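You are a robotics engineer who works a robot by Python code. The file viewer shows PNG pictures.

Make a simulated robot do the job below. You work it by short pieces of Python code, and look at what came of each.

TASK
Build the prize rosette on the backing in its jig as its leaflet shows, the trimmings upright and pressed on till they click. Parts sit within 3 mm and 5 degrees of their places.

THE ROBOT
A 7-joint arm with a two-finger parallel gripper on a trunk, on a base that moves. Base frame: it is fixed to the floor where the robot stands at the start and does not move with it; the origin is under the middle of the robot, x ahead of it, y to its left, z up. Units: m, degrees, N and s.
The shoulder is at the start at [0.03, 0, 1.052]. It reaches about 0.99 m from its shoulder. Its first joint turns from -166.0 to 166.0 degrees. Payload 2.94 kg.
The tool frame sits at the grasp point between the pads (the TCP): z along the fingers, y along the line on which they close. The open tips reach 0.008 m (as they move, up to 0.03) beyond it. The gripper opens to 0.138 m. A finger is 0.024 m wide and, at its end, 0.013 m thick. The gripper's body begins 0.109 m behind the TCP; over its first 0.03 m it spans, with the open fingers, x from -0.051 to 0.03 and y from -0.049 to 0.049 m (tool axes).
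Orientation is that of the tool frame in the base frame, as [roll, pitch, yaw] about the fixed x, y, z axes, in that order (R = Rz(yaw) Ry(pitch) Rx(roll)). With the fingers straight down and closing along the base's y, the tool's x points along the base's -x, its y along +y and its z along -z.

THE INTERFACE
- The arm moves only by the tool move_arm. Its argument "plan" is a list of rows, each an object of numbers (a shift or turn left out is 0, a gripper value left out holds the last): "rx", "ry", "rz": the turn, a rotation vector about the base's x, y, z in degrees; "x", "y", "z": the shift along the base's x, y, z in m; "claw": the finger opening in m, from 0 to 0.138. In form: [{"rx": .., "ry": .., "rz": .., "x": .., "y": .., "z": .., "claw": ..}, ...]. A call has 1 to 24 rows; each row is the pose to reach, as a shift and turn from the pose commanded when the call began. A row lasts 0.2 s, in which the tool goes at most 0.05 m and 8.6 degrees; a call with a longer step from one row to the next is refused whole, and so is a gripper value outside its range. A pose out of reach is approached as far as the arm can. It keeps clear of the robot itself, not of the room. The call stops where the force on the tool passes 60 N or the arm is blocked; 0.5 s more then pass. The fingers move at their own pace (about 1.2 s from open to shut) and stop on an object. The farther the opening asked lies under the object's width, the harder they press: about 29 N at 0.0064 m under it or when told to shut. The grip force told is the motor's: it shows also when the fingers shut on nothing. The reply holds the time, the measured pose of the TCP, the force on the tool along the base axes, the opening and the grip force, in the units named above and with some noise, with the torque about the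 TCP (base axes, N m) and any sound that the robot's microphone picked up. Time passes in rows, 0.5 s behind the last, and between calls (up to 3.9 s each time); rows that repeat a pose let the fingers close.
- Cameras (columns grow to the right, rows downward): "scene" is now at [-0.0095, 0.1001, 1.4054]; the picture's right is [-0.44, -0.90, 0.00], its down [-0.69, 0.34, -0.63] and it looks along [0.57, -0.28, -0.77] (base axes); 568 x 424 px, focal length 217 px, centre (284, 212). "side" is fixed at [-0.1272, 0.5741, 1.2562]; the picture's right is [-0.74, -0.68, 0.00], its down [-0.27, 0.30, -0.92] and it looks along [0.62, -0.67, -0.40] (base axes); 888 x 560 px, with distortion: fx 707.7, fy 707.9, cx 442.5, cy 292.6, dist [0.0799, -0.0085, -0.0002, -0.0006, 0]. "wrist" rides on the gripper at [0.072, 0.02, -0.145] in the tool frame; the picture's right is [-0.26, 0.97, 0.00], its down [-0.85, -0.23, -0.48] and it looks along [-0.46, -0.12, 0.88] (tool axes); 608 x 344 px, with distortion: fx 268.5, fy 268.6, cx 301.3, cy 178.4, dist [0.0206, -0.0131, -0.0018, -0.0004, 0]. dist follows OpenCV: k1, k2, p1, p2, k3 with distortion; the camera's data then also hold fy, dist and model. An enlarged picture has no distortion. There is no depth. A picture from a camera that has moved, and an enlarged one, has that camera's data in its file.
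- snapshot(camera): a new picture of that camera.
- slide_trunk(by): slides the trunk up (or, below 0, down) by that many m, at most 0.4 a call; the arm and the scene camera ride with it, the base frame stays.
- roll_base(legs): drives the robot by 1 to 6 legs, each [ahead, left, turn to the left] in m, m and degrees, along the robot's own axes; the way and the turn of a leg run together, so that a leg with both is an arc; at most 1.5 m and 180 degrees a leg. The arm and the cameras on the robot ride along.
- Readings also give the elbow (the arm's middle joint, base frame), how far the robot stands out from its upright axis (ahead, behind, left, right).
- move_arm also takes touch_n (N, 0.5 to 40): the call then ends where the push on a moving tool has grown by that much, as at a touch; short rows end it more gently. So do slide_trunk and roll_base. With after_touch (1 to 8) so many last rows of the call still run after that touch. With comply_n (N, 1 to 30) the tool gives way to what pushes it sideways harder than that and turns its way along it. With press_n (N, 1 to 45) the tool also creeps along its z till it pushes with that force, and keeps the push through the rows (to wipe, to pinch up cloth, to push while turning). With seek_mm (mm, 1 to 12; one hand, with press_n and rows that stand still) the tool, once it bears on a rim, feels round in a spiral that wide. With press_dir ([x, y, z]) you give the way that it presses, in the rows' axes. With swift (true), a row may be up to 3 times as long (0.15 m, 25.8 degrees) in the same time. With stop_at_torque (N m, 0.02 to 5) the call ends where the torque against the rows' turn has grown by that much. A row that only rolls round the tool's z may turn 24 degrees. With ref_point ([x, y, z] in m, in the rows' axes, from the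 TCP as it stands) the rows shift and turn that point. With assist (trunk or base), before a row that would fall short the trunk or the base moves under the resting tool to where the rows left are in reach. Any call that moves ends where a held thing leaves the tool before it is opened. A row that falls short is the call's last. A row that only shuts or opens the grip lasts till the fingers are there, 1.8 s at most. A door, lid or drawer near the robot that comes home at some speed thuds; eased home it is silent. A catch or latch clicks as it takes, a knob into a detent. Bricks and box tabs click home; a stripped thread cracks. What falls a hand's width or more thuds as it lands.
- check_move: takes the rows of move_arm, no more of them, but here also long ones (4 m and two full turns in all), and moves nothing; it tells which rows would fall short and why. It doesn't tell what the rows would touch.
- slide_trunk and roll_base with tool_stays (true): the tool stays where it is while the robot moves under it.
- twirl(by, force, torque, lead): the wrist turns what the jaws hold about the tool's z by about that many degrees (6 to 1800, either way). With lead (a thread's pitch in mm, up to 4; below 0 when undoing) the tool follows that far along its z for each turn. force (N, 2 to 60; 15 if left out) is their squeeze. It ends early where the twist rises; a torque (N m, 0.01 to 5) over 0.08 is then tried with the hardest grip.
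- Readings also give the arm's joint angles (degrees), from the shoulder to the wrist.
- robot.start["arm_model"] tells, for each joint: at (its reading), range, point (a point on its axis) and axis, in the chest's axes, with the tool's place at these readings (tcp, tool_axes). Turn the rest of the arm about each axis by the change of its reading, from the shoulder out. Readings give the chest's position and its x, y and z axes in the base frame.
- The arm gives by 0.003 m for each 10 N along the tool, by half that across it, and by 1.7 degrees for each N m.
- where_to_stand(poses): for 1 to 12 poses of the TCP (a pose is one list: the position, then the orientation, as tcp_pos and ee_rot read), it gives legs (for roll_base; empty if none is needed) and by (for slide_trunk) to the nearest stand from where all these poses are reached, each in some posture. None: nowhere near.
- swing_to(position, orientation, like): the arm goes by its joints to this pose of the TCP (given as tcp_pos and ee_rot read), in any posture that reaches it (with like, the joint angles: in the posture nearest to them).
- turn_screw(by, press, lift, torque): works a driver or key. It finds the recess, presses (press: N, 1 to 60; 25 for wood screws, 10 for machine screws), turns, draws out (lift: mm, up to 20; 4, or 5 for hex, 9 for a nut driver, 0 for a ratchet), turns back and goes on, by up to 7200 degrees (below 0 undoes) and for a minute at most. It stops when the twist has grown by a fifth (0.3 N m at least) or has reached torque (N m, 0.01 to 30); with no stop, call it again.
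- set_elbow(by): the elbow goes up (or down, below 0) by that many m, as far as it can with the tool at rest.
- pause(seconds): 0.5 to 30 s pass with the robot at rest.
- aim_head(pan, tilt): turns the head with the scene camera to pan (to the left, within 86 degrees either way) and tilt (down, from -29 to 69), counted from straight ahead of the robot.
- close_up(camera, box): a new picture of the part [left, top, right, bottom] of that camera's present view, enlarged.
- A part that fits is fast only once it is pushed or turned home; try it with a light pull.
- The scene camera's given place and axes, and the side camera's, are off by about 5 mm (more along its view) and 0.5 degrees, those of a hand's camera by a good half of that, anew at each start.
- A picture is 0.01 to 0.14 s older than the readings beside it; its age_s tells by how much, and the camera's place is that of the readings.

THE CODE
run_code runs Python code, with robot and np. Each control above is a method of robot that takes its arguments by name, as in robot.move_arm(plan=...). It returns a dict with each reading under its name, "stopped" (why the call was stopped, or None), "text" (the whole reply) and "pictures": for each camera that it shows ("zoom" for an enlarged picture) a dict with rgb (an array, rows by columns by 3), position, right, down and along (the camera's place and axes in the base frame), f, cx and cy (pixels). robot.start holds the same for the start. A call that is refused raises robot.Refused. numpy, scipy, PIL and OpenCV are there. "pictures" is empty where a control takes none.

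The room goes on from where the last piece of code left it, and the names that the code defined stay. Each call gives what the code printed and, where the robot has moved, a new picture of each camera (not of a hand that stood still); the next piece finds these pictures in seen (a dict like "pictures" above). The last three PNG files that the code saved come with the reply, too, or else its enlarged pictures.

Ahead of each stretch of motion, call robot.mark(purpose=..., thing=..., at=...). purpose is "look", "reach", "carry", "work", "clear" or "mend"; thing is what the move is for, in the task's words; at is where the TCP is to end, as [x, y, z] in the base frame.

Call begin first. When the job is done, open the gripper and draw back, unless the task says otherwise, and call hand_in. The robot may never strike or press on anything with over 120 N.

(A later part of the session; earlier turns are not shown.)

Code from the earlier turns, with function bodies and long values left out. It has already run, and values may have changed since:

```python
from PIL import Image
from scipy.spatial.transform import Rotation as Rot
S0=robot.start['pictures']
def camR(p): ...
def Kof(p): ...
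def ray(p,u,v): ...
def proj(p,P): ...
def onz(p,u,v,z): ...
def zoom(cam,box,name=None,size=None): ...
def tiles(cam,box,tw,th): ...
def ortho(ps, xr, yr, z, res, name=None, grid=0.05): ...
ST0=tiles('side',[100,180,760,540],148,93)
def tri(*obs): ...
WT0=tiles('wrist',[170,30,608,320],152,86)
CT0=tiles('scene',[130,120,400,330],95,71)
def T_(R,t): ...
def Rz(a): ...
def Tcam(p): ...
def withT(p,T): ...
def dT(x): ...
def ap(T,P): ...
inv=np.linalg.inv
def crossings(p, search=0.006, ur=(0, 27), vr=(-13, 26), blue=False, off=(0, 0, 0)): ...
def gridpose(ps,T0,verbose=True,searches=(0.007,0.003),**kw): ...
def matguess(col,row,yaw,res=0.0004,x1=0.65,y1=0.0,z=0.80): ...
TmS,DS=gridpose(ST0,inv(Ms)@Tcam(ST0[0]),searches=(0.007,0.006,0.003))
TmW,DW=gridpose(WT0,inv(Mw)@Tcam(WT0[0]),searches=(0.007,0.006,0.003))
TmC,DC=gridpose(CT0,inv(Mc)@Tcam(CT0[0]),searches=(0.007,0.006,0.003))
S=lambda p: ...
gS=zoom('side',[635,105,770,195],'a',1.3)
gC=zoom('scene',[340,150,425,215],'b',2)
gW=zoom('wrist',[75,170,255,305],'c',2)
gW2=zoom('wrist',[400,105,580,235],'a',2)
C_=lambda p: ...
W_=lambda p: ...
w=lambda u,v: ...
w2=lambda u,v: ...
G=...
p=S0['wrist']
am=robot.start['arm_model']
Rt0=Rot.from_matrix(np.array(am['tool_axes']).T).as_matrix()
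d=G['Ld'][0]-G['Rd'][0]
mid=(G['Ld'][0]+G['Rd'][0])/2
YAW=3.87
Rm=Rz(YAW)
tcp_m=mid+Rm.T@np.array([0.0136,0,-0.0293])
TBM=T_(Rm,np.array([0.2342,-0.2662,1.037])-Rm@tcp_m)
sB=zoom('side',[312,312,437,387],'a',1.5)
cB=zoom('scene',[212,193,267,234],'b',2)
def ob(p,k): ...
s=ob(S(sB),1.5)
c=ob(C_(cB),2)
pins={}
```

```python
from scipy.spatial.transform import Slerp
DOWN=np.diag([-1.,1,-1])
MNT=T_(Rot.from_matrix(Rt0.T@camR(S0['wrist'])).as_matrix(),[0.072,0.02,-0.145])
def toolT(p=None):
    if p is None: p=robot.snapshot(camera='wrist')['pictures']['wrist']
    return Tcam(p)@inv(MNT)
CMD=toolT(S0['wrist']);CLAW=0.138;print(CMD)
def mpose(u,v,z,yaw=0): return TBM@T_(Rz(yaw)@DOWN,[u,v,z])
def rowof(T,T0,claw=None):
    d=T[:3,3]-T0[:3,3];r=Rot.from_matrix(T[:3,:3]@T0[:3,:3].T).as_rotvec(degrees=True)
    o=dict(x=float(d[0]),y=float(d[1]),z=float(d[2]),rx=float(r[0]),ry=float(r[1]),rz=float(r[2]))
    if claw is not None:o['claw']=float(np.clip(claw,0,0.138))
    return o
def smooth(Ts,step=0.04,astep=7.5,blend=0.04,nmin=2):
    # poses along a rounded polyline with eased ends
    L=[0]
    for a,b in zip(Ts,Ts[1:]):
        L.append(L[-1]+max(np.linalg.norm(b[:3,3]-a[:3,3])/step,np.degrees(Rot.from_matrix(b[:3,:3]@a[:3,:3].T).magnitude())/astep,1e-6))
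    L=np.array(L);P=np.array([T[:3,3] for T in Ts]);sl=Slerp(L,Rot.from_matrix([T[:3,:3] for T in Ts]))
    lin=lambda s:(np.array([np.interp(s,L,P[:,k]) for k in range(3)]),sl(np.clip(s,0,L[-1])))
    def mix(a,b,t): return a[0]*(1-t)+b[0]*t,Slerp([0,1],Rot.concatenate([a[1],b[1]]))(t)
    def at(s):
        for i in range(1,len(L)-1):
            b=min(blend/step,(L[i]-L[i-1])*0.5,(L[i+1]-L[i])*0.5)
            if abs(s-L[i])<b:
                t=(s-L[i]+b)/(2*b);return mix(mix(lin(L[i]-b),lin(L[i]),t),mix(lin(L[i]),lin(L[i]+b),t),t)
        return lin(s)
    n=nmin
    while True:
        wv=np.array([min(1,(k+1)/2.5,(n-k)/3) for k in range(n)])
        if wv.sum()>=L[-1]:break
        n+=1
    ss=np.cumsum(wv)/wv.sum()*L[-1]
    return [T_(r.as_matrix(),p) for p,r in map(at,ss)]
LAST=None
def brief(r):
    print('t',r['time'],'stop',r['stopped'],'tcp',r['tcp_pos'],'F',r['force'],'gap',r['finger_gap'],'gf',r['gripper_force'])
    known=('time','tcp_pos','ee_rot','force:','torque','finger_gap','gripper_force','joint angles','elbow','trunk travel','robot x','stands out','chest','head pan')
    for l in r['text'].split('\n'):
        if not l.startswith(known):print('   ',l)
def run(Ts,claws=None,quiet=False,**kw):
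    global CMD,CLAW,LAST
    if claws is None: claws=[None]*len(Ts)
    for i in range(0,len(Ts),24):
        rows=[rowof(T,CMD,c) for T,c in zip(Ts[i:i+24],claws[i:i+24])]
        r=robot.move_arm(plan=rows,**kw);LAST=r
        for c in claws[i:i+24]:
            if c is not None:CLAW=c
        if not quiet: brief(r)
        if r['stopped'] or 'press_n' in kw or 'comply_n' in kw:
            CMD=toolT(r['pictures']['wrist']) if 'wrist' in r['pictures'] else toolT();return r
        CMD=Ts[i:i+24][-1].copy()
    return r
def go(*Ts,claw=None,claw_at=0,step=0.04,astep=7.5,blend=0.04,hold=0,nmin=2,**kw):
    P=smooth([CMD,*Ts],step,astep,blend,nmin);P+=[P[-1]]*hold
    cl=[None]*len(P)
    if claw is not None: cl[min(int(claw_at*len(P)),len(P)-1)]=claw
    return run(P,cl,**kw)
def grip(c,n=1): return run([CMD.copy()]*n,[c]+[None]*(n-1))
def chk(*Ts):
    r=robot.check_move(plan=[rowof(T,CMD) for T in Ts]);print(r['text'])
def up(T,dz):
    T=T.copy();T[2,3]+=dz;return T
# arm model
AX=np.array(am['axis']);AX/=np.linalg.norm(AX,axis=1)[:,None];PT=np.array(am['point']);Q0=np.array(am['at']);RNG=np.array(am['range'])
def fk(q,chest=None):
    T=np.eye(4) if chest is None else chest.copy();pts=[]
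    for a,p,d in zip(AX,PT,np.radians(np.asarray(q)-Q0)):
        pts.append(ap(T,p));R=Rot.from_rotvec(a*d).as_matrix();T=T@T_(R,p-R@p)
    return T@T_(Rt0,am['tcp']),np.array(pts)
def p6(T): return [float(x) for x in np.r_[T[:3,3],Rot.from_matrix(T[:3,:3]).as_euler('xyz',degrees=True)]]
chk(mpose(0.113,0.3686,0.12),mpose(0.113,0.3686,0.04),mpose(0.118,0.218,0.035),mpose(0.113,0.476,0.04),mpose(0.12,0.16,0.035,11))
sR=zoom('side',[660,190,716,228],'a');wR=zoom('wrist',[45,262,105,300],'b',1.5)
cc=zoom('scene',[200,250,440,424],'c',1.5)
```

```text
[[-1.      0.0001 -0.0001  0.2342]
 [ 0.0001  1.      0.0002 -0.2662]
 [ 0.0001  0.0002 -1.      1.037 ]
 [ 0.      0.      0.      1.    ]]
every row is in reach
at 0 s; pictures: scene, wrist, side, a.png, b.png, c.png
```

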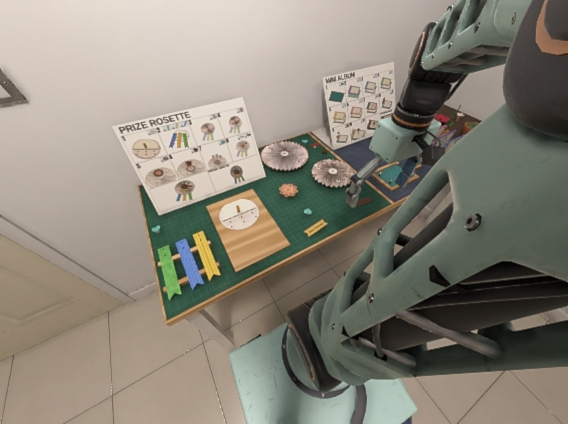

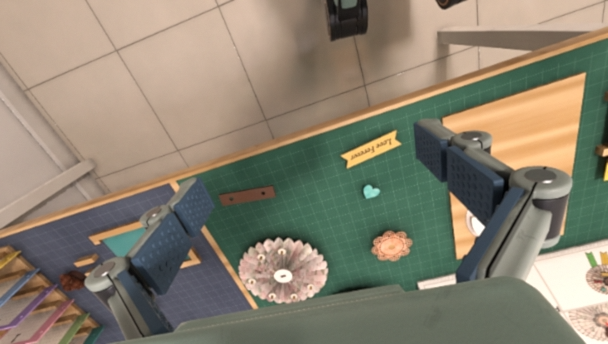

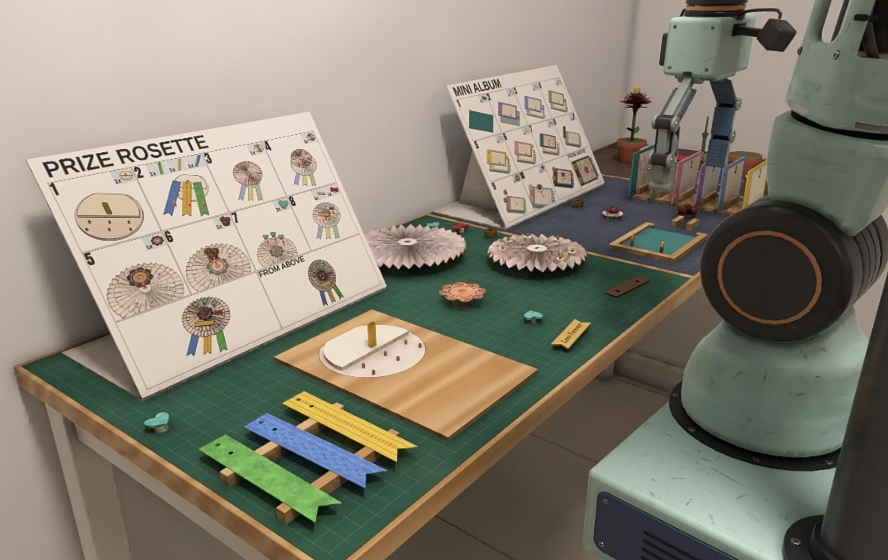

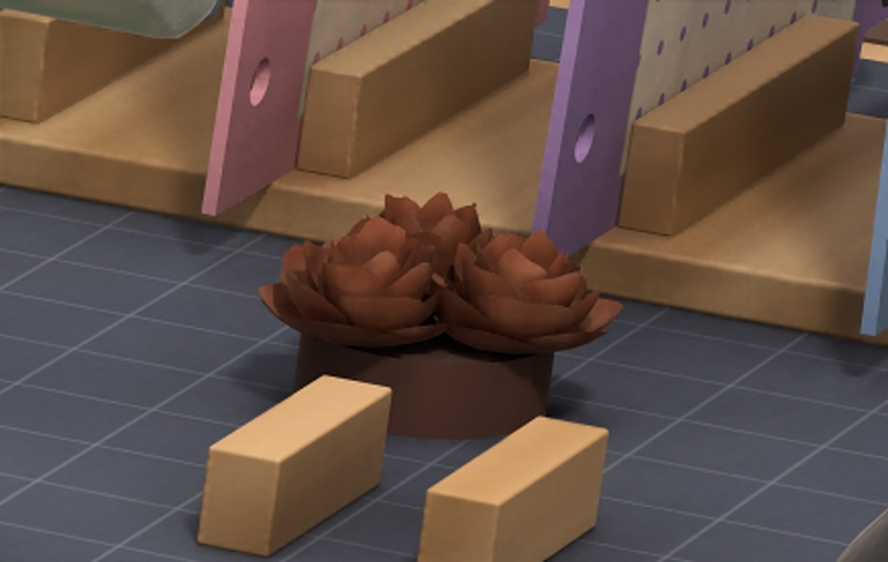

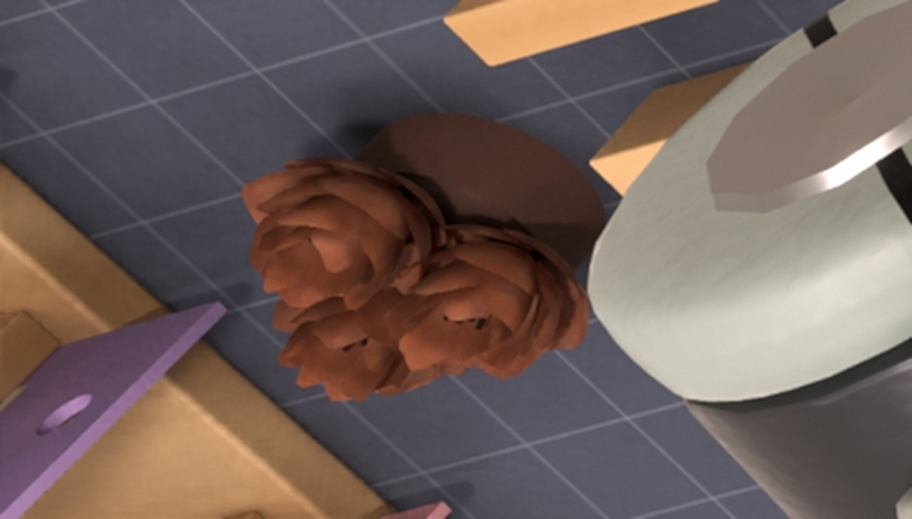

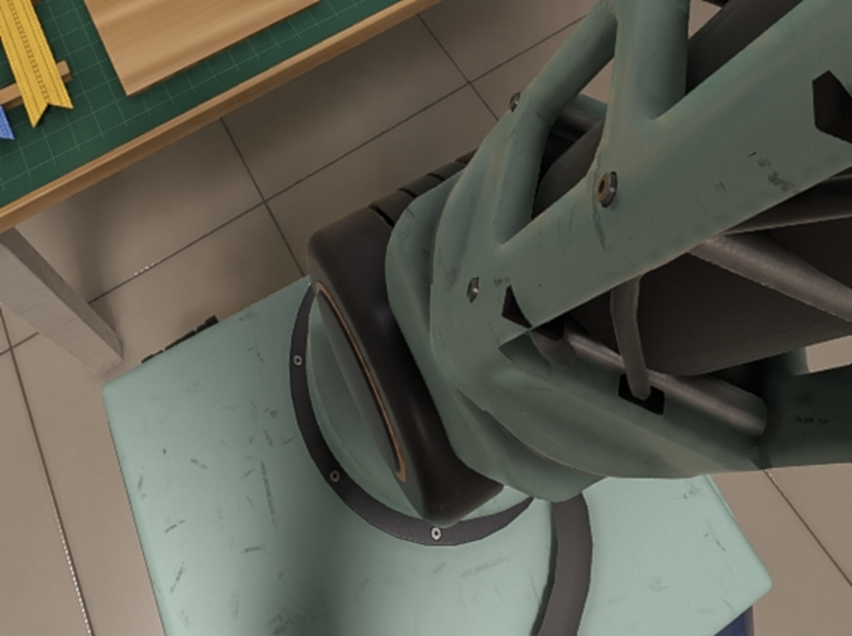

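```python
def mark(purpose,thing,T): robot.mark(purpose=purpose,thing=thing,at=[float(x) for x in (T[:3,3] if np.ndim(T)==2 else T)])
mark('reach','yellow tail',mpose(0.113,0.3686,0.041))
r=go(mpose(0.10,0.33,0.13),mpose(0.113,0.3686,0.062),claw=0.039,blend=0.08)
def around(cam,P,wpx,name=None,k=None,T=None):
    # enlarged picture round a mat-frame point
    p=robot.snapshot(camera=cam)['pictures'][cam]
    if T is None:T=camT(cam,p)
    u,v=proj(withT(p,T),P);h,w=p['rgb'].shape[:2];hp=wpx*h/w
    x0=np.clip(u-wpx/2,0,w-wpx);y0=np.clip(v-hp/2,0,h-hp)
    return withT(zoom(cam,[x0,y0,x0+wpx,y0+hp],name,k),T)
DWc=inv(Tcam(WT0[0]))@TBM@TmW;DCc=inv(Tcam(CT0[0]))@TBM@TmC
def camT(cam,p): return TmS if cam=='side' else inv(TBM)@Tcam(p)@(DWc if cam=='wrist' else DCc)
def show(T): return np.r_[T[:3,3],Rot.from_matrix(T[:3,:3]@DOWN).as_rotvec(degrees=True)]
print(r['text']);print(show(inv(TBM)@toolT()))
gS=around('side',[0.113,0.3686,0.06],200,'a',1.3)
gW=around('wrist',[0.113,0.3686,0.05],260,'b',2)
gC=around('scene',[0.113,0.3686,0.06],70,'c',2)
```

```text
t 4.1 stop None tcp [0.3957, 0.1657, 0.8606] F [-0.6, 0.5, 0.1] gap 0.0387 gf 0.0
    joints allow a turn about the tool's z of: [210.0, -250.0]
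time: 4.1
tcp_pos: [0.3957, 0.1657, 0.8606]
ee_rot: [180.0, -0.2, -176.1]
force: [-0.6, 0.5, 0.1]
torque: [0.02, 0.0, 0.01]
finger_gap: 0.0387
gripper_force: 0.0
joint angles: [-39.6, 20.1, -17.4, 120.9, 9.1, 40.4, 12.3]
elbow: [0.1545, 0.09, 1.3772]
joints allow a turn about the tool's z of: [210.0, -250.0]
trunk travel left (down, up): [-0.272, 0.182]
robot x, y, heading: [-0.0002, 0.0009, 0.1]
stands out: [0.448, 0.283, 0.283, 0.283]
chest position: [0.0005, 0.0005, 1.0524]
chest axes: [[1.0, 0.0, 0.0001], [0.0, 1.0, 0.0], [-0.0001, 0.0, 1.0]]
head pan, tilt: [-26.3, 50.6]
[ 0.1132  0.369   0.0635 -0.0554  0.0636  0.1176]
at 4 s; pictures: scene, wrist, side, a.png, b.png, c.png
```

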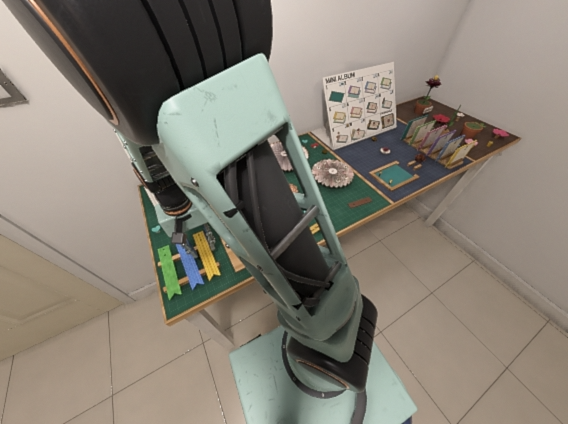

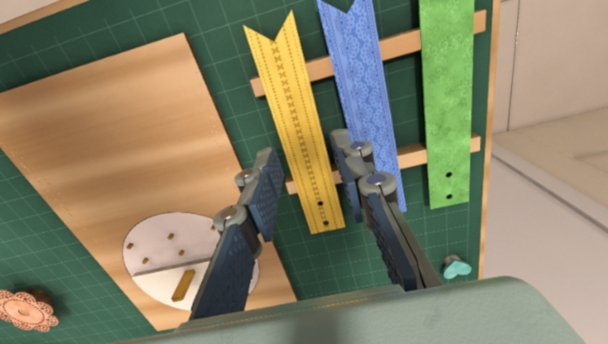

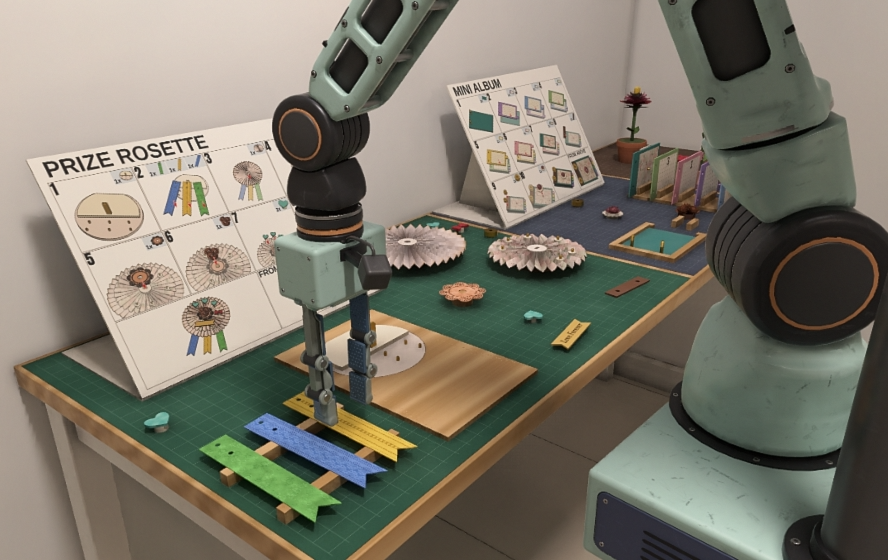

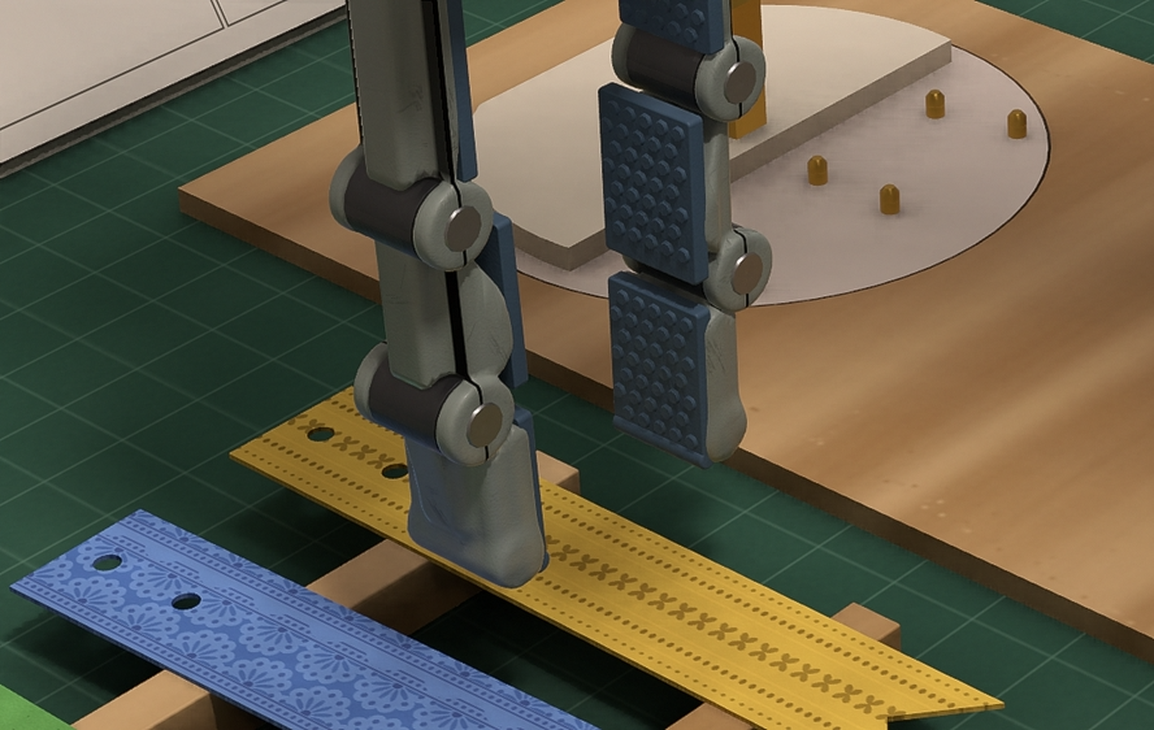

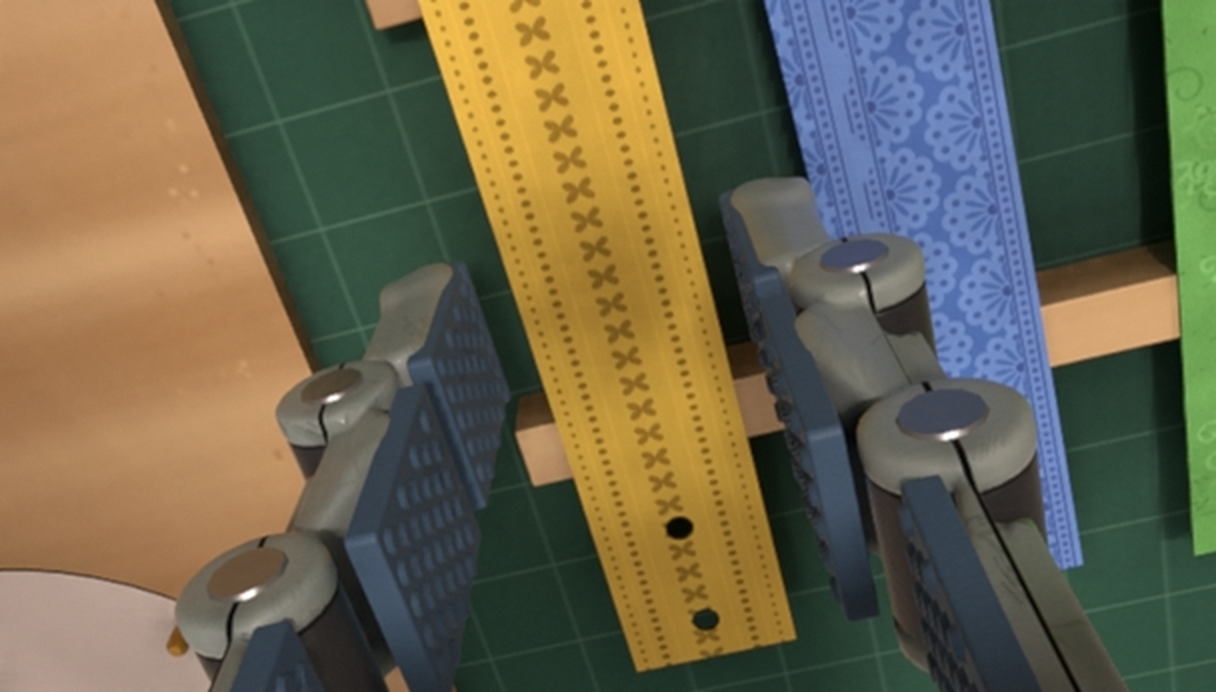

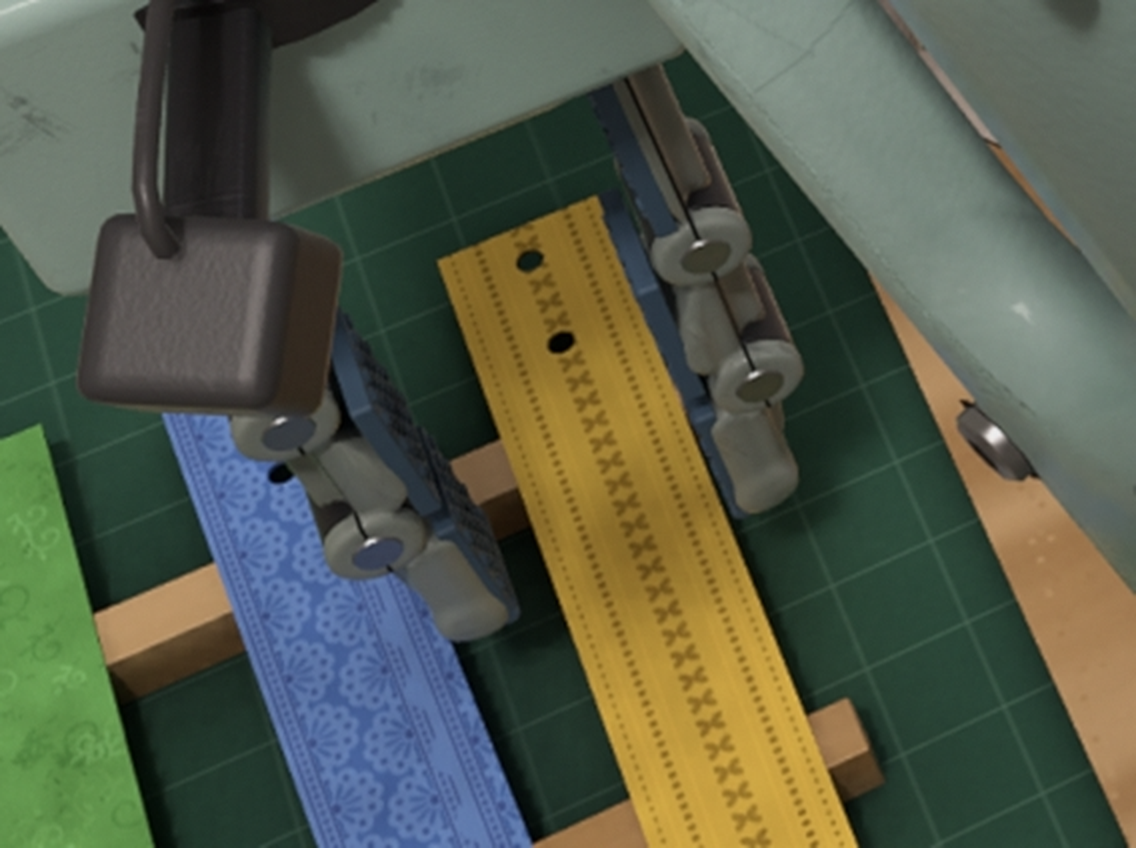

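```python
def wloc(verbose=True,**kw):
    ps=[zoom('wrist',[x,y,x+304,y+172]) for x in (0,152,304) for y in (0,150)]
    T,D=gridpose(ps,camT('wrist',ps[0]),verbose=verbose,searches=(0.006,0.003),**kw)
    return T,Tcam(ps[0])
HE=[(TmW,Tcam(WT0[0]))]
Tw,Tg=wloc();HE.append((Tw,Tg))
s=ob(gS,1.3);w=ob(withT(gW,Tw),2);c=ob(gC,2)
G={'Ld':tri(s(484,425),w(854,254),c(379,552)),'Lm':tri(s(462,229),w(942,413),c(289,433)),'Rd':tri(s(748,272),w(332,385),c(758,385)),'Rm':tri(s(740,81),w(248,571),c(706,257)),
'Rtip+x':tri(s(703,467),w(460,261),c(738,518)),'Rtip-x':tri(s(612,424),w(509,397))}
for k,v in G.items():print(k,v)
mid=(G['Ld'][0]+G['Rd'][0])/2;print(mid,(G['Lm'][0]+G['Rm'][0])/2)
print('by grid',show(Tw@inv(DWc)@inv(MNT)),'by arm',show(inv(TBM)@toolT()))
print('fk',show(inv(TBM)@fk(r['joint angles'],T_(np.eye(3),r['chest position']))[0]))
```

```text
n 80 med res mm 0.036 d [ 0.13 -0.05  0.04] [ 0.6 -0.6  1.2]
n 81 med res mm 0.029 d [ 0.  0. -0.] [-0.  0.  0.]
Ld (array([0.0996, 0.4028, 0.0694]), [0.1, 0.2, 0.3])
Lm (array([0.0998, 0.4039, 0.1093]), [0.0, 0.0, 0.0])
Rd (array([0.0994, 0.3363, 0.0701]), [0.2, 0.1, 0.2])
Rm (array([0.0996, 0.3353, 0.1097]), [0.1, 0.1, 0.1])
Rtip+x (array([0.1007, 0.3492, 0.033 ]), [0.1, 0.2, 0.0])
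Rtip-x (array([0.1247, 0.3496, 0.0334]), [0.1, 0.1])
[0.0995 0.3696 0.0698] [0.0997 0.3696 0.1095]
by grid [ 0.113   0.3695  0.062  -0.0411  0.2005  0.0555] by arm [ 0.1132  0.369   0.0635 -0.0554  0.0636  0.1176]
fk [ 0.1128  0.37    0.063  -0.0729  0.1763  0.0486]
at 4 s; pictures: 108_zoom.png, 109_zoom.png, 110_zoom.png
```

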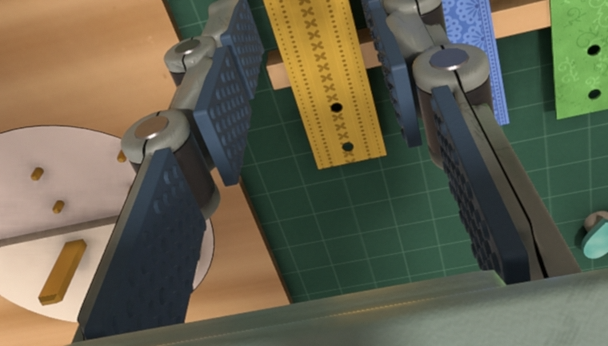

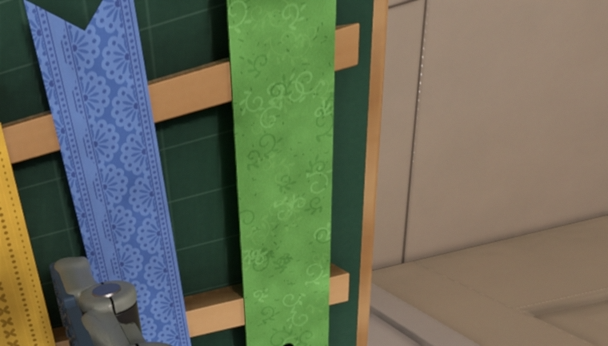

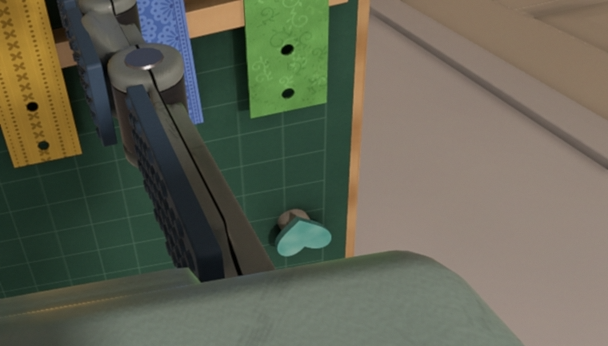

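```python
XW=MNT@DWc
def hand(verbose=False,**kw):
    global Tw
    Tw,Tg=wloc(verbose,**kw);HE.append((Tw,Tg))
    H=Tw@inv(XW);print('hand',show(H),'cmd',show(inv(TBM)@CMD));return H
def blank():
    Image.new('RGB',(8,8)).save('a.png')
T=mpose(0.113,0.3686-0.0009,0.0403)
mark('reach','yellow tail',T)
r=go(T,step=0.012)
r=grip(0.028,2)
H=hand()
gS=around('side',[0.113,0.3686,0.02],180,'a',1.3)
gW=around('wrist',[0.13,0.3686,0.015],260,'b',2,T=Tw)
```

```text
t 5.2 stop None tcp [0.3946, 0.1648, 0.8399] F [0.6, -0.4, -0.2] gap 0.0387 gf 0.1
    joints allow a turn about the tool's z of: [210.0, -250.0]
t 6.0 stop None tcp [0.3946, 0.1648, 0.8399] F [-0.5, 0.4, -0.6] gap 0.032 gf 14.4
    mean force: [-0.17, 0.12, -0.04]
    joints allow a turn about the tool's z of: [210.0, -250.0]
hand [0.1124 0.3681 0.0401 0.0344 0.1576 0.0758] cmd [ 0.113   0.3677  0.0403  0.      0.     -0.    ]
at 6 s; pictures: scene, wrist, side, a.png, b.png
```

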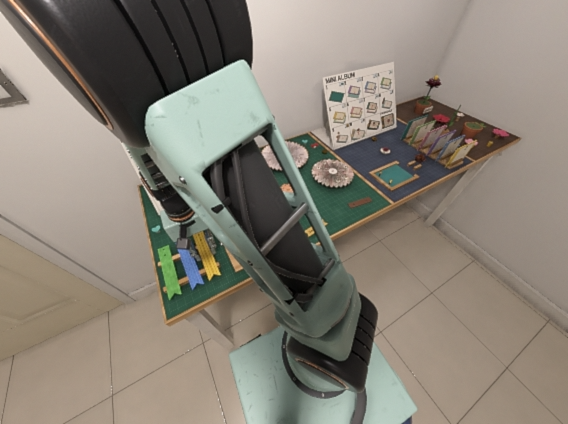

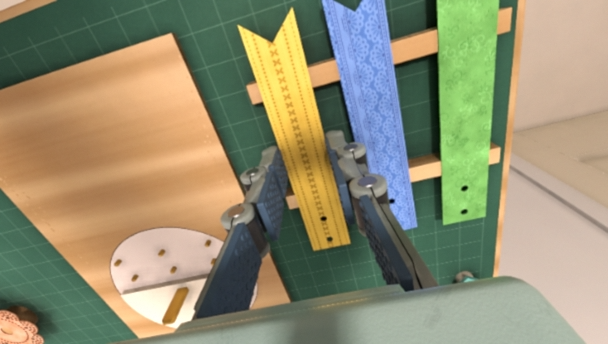

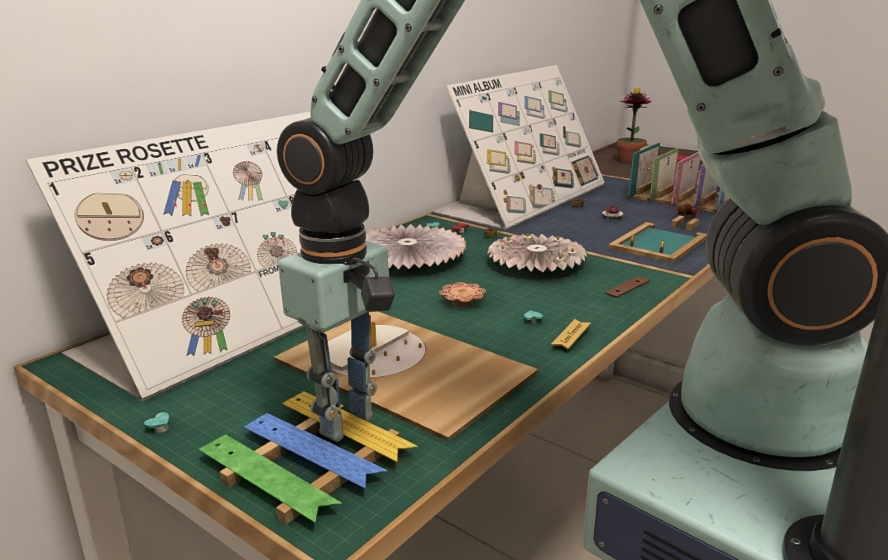

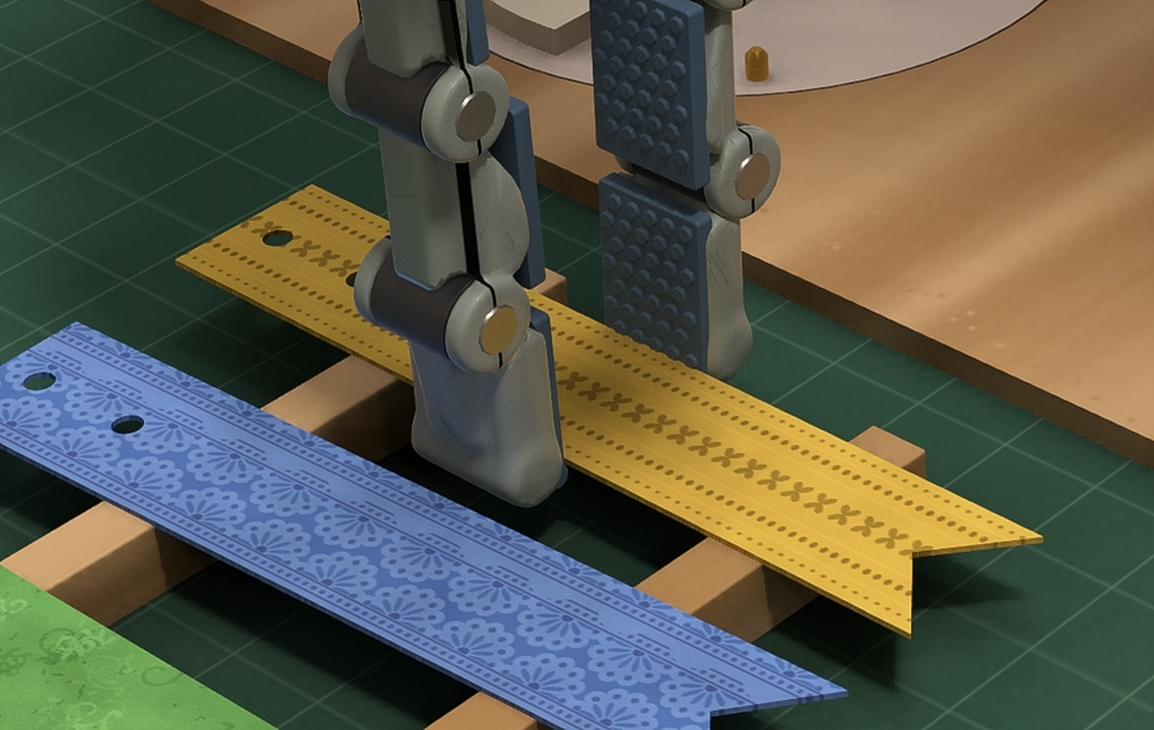

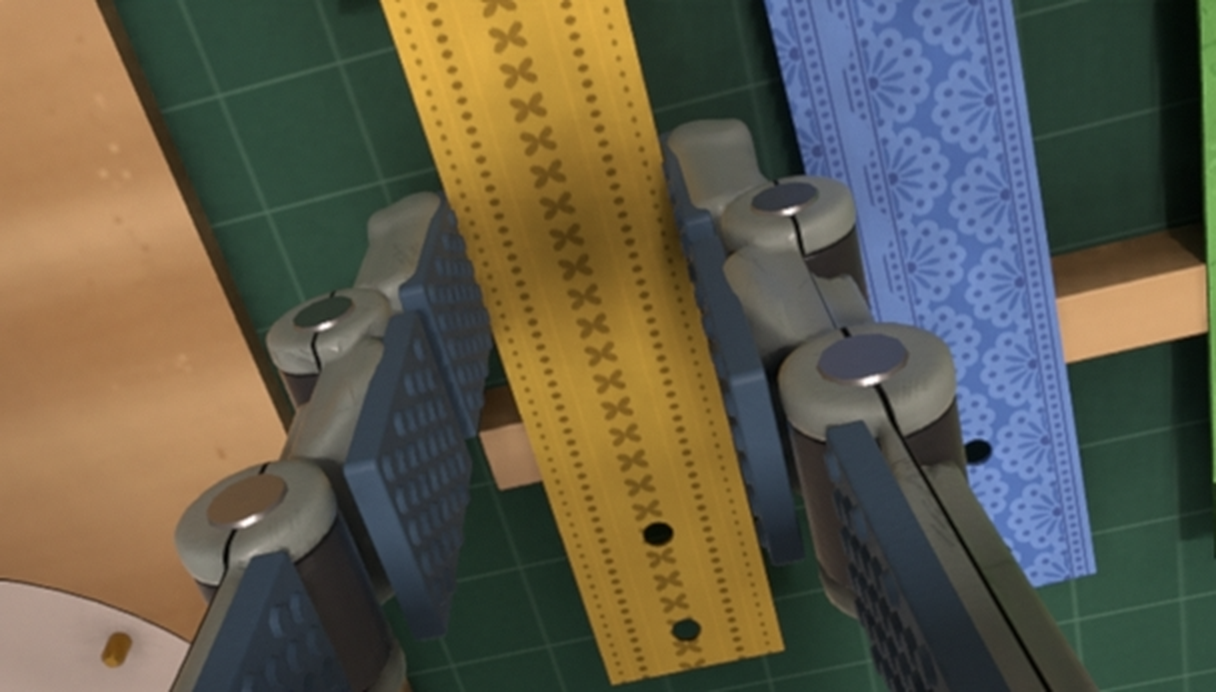

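```python
print(tri(ob(gS,1.3)(278,238),ob(gW,2)(686,629)))
T=mpose(0.1175,0.2177,0.042)
mark('carry','yellow tail',mpose(0.1175,0.2177,0.036))
r=go(up(CMD,0.028),up(T,0.026),T,step=0.03,blend=0.02)
H=hand()
gS=around('side',[0.16,0.218,0.015],150,'a',1.3)
gW=around('wrist',[0.18,0.218,0.015],130,'b',2,T=Tw)
```

```text
(array([0.1899, 0.3683, 0.015 ]), [0.0, 0.0])
t 8.2 stop None tcp [0.41, 0.0147, 0.8416] F [0.7, 0.3, -0.1] gap 0.032 gf 13.4
    joints allow a turn about the tool's z of: [230.0, -230.0]
hand [0.1174 0.217  0.0422 0.026  0.1985 0.0657] cmd [ 0.1175  0.2177  0.042   0.      0.     -0.    ]
at 8 s; pictures: scene, wrist, side, a.png, b.png
```

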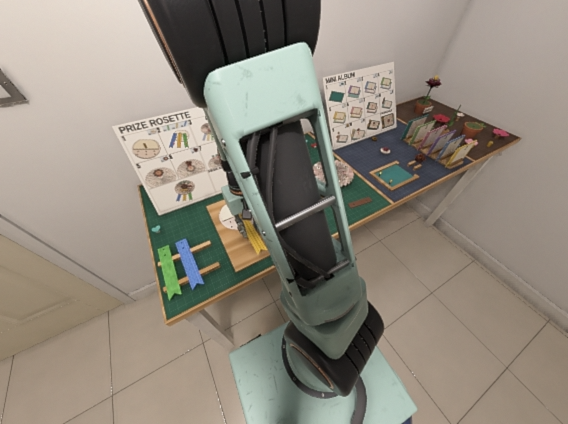

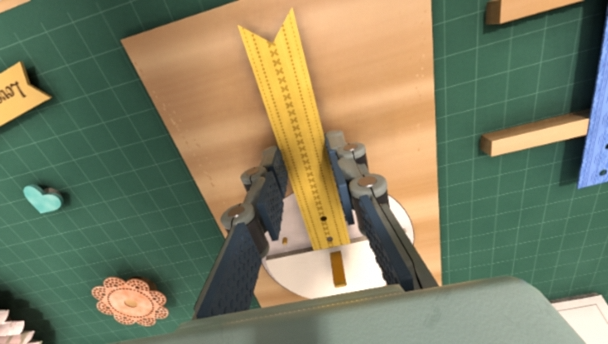

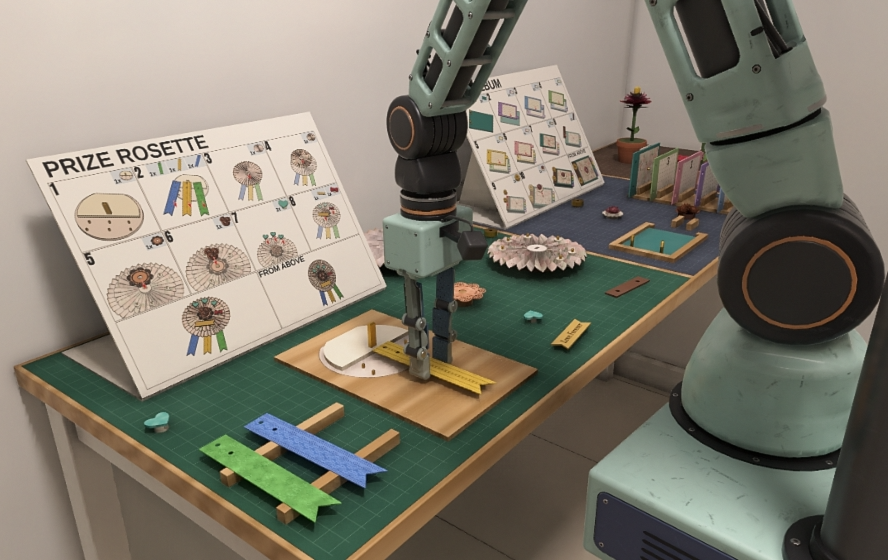

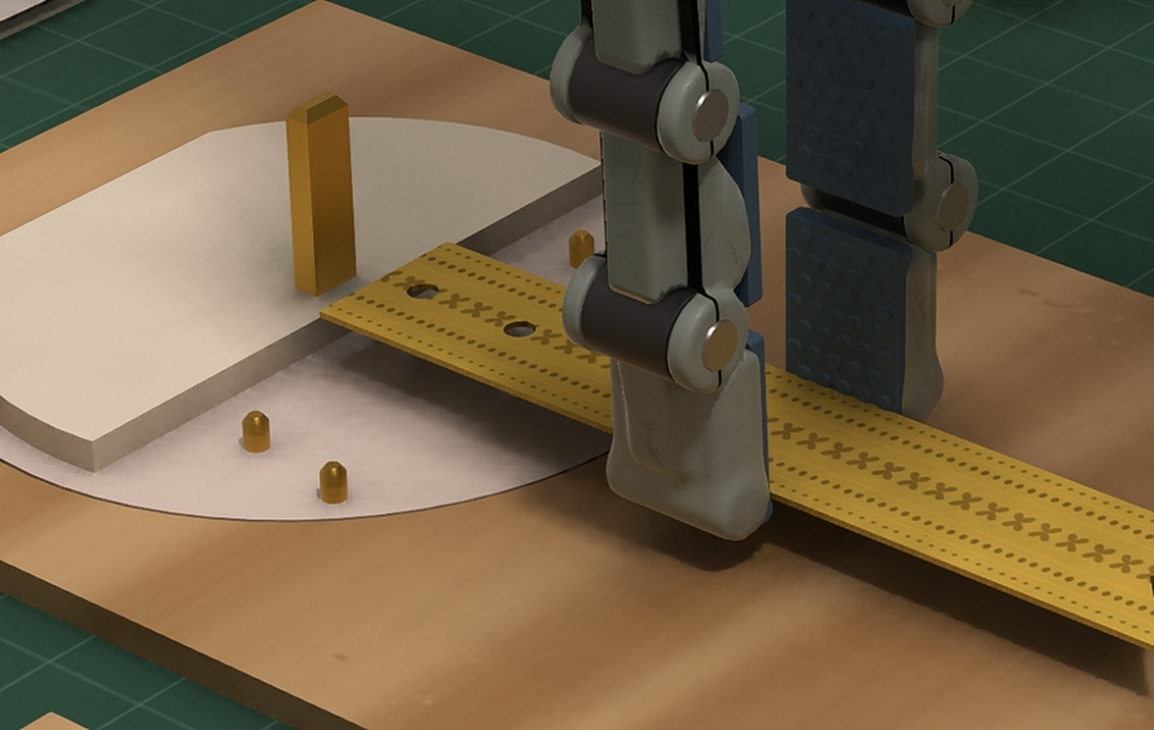

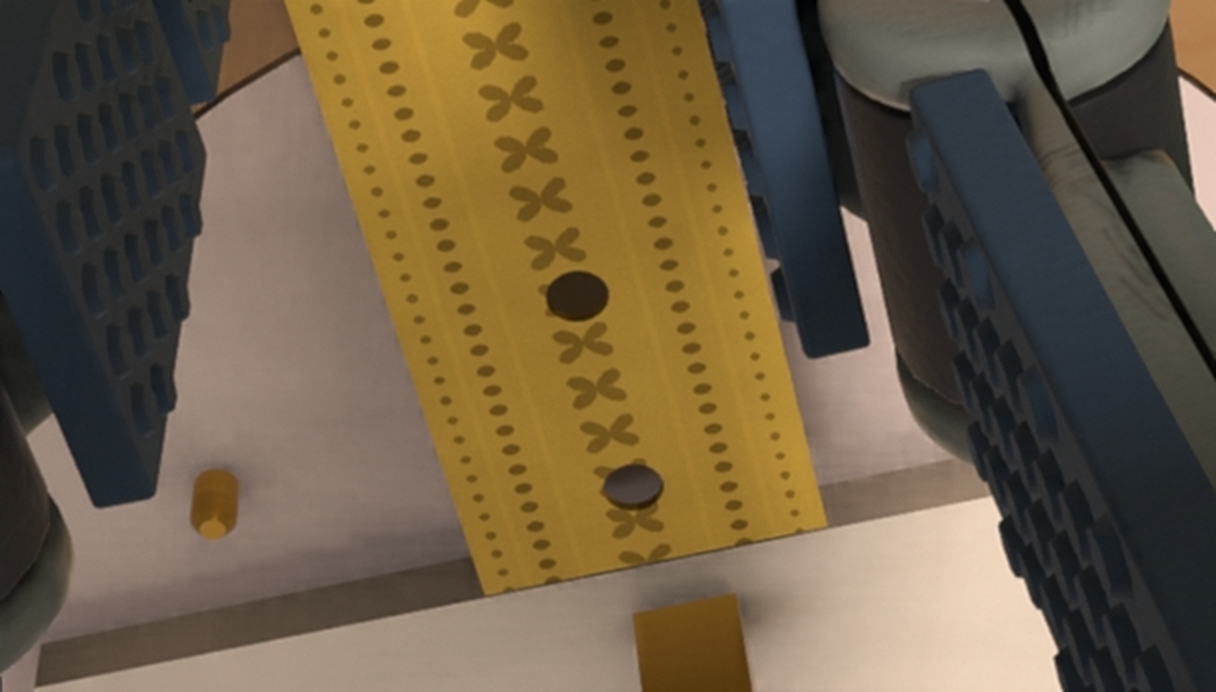

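```python
s=ob(gS,1.3);w=ob(gW,2)
h1=tri(s(423,291),w(633,486));h2=tri(s(520,329),w(577,295));print(h1,h2)
print('G1',tri(s(582,232),w(213,528)),'post',tri(s(316,296),w(736,594)),tri(s(357,275),w(633,614)))
print(ap(inv(H),h1[0]),ap(inv(H),h2[0]))
```

```text
(array([0.1948, 0.2172, 0.0171]), [0.0, 0.0]) (array([0.1727, 0.2172, 0.0171]), [0.0, 0.0])
G1 (array([0.1936, 0.1778, 0.0125]), [0.0, 0.0]) post (array([0.2144, 0.2233, 0.0122]), [0.0, 0.0]) (array([0.2143, 0.2133, 0.0122]), [0.1, 0.1])
[-0.0775  0.0001  0.0248] [-0.0554  0.0001  0.0249]
at 8 s; pictures: none, as the robot has not moved
```

```python
def shift(T,du=0,dv=0,dz=0,yaw=0):
    T=T.copy();T[:3,3]+=TBM[:3,:3]@np.array([du,dv,dz]);T[:3,:3]=Rz(yaw)@T[:3,:3];return T
A=shift(CMD,-0.001,0.0011,-0.0015)
r=run([A,up(A,-0.001),up(A,-0.003),up(A,-0.005)],touch_n=4)
H=hand()
gS=around('side',[0.16,0.218,0.015],150,'a',1.3)
gW=around('wrist',[0.18,0.218,0.01],130,'b',2,T=Tw)
```

```text
t 9.9 stop stopped in row 4: the force on the tool changed by as much as was asked; the commanded pose now lies on the row's line, as far along as the tool got tcp [0.4095, 0.0154, 0.8362] F [-1.3, 0.1, 1.2] gap 0.032 gf 13.4
    joints allow a turn about the tool's z of: [230.0, -230.0]
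    stopped in row 4: the force on the tool changed by as much as was asked; the commanded pose now lies on the row's line, as far along as the tool got
hand [0.1166 0.2188 0.0362 0.0202 0.1762 0.0509] cmd [0.1167 0.218  0.037  0.0382 0.1481 0.0276]
at 10 s; pictures: scene, wrist, side, a.png, b.png
```

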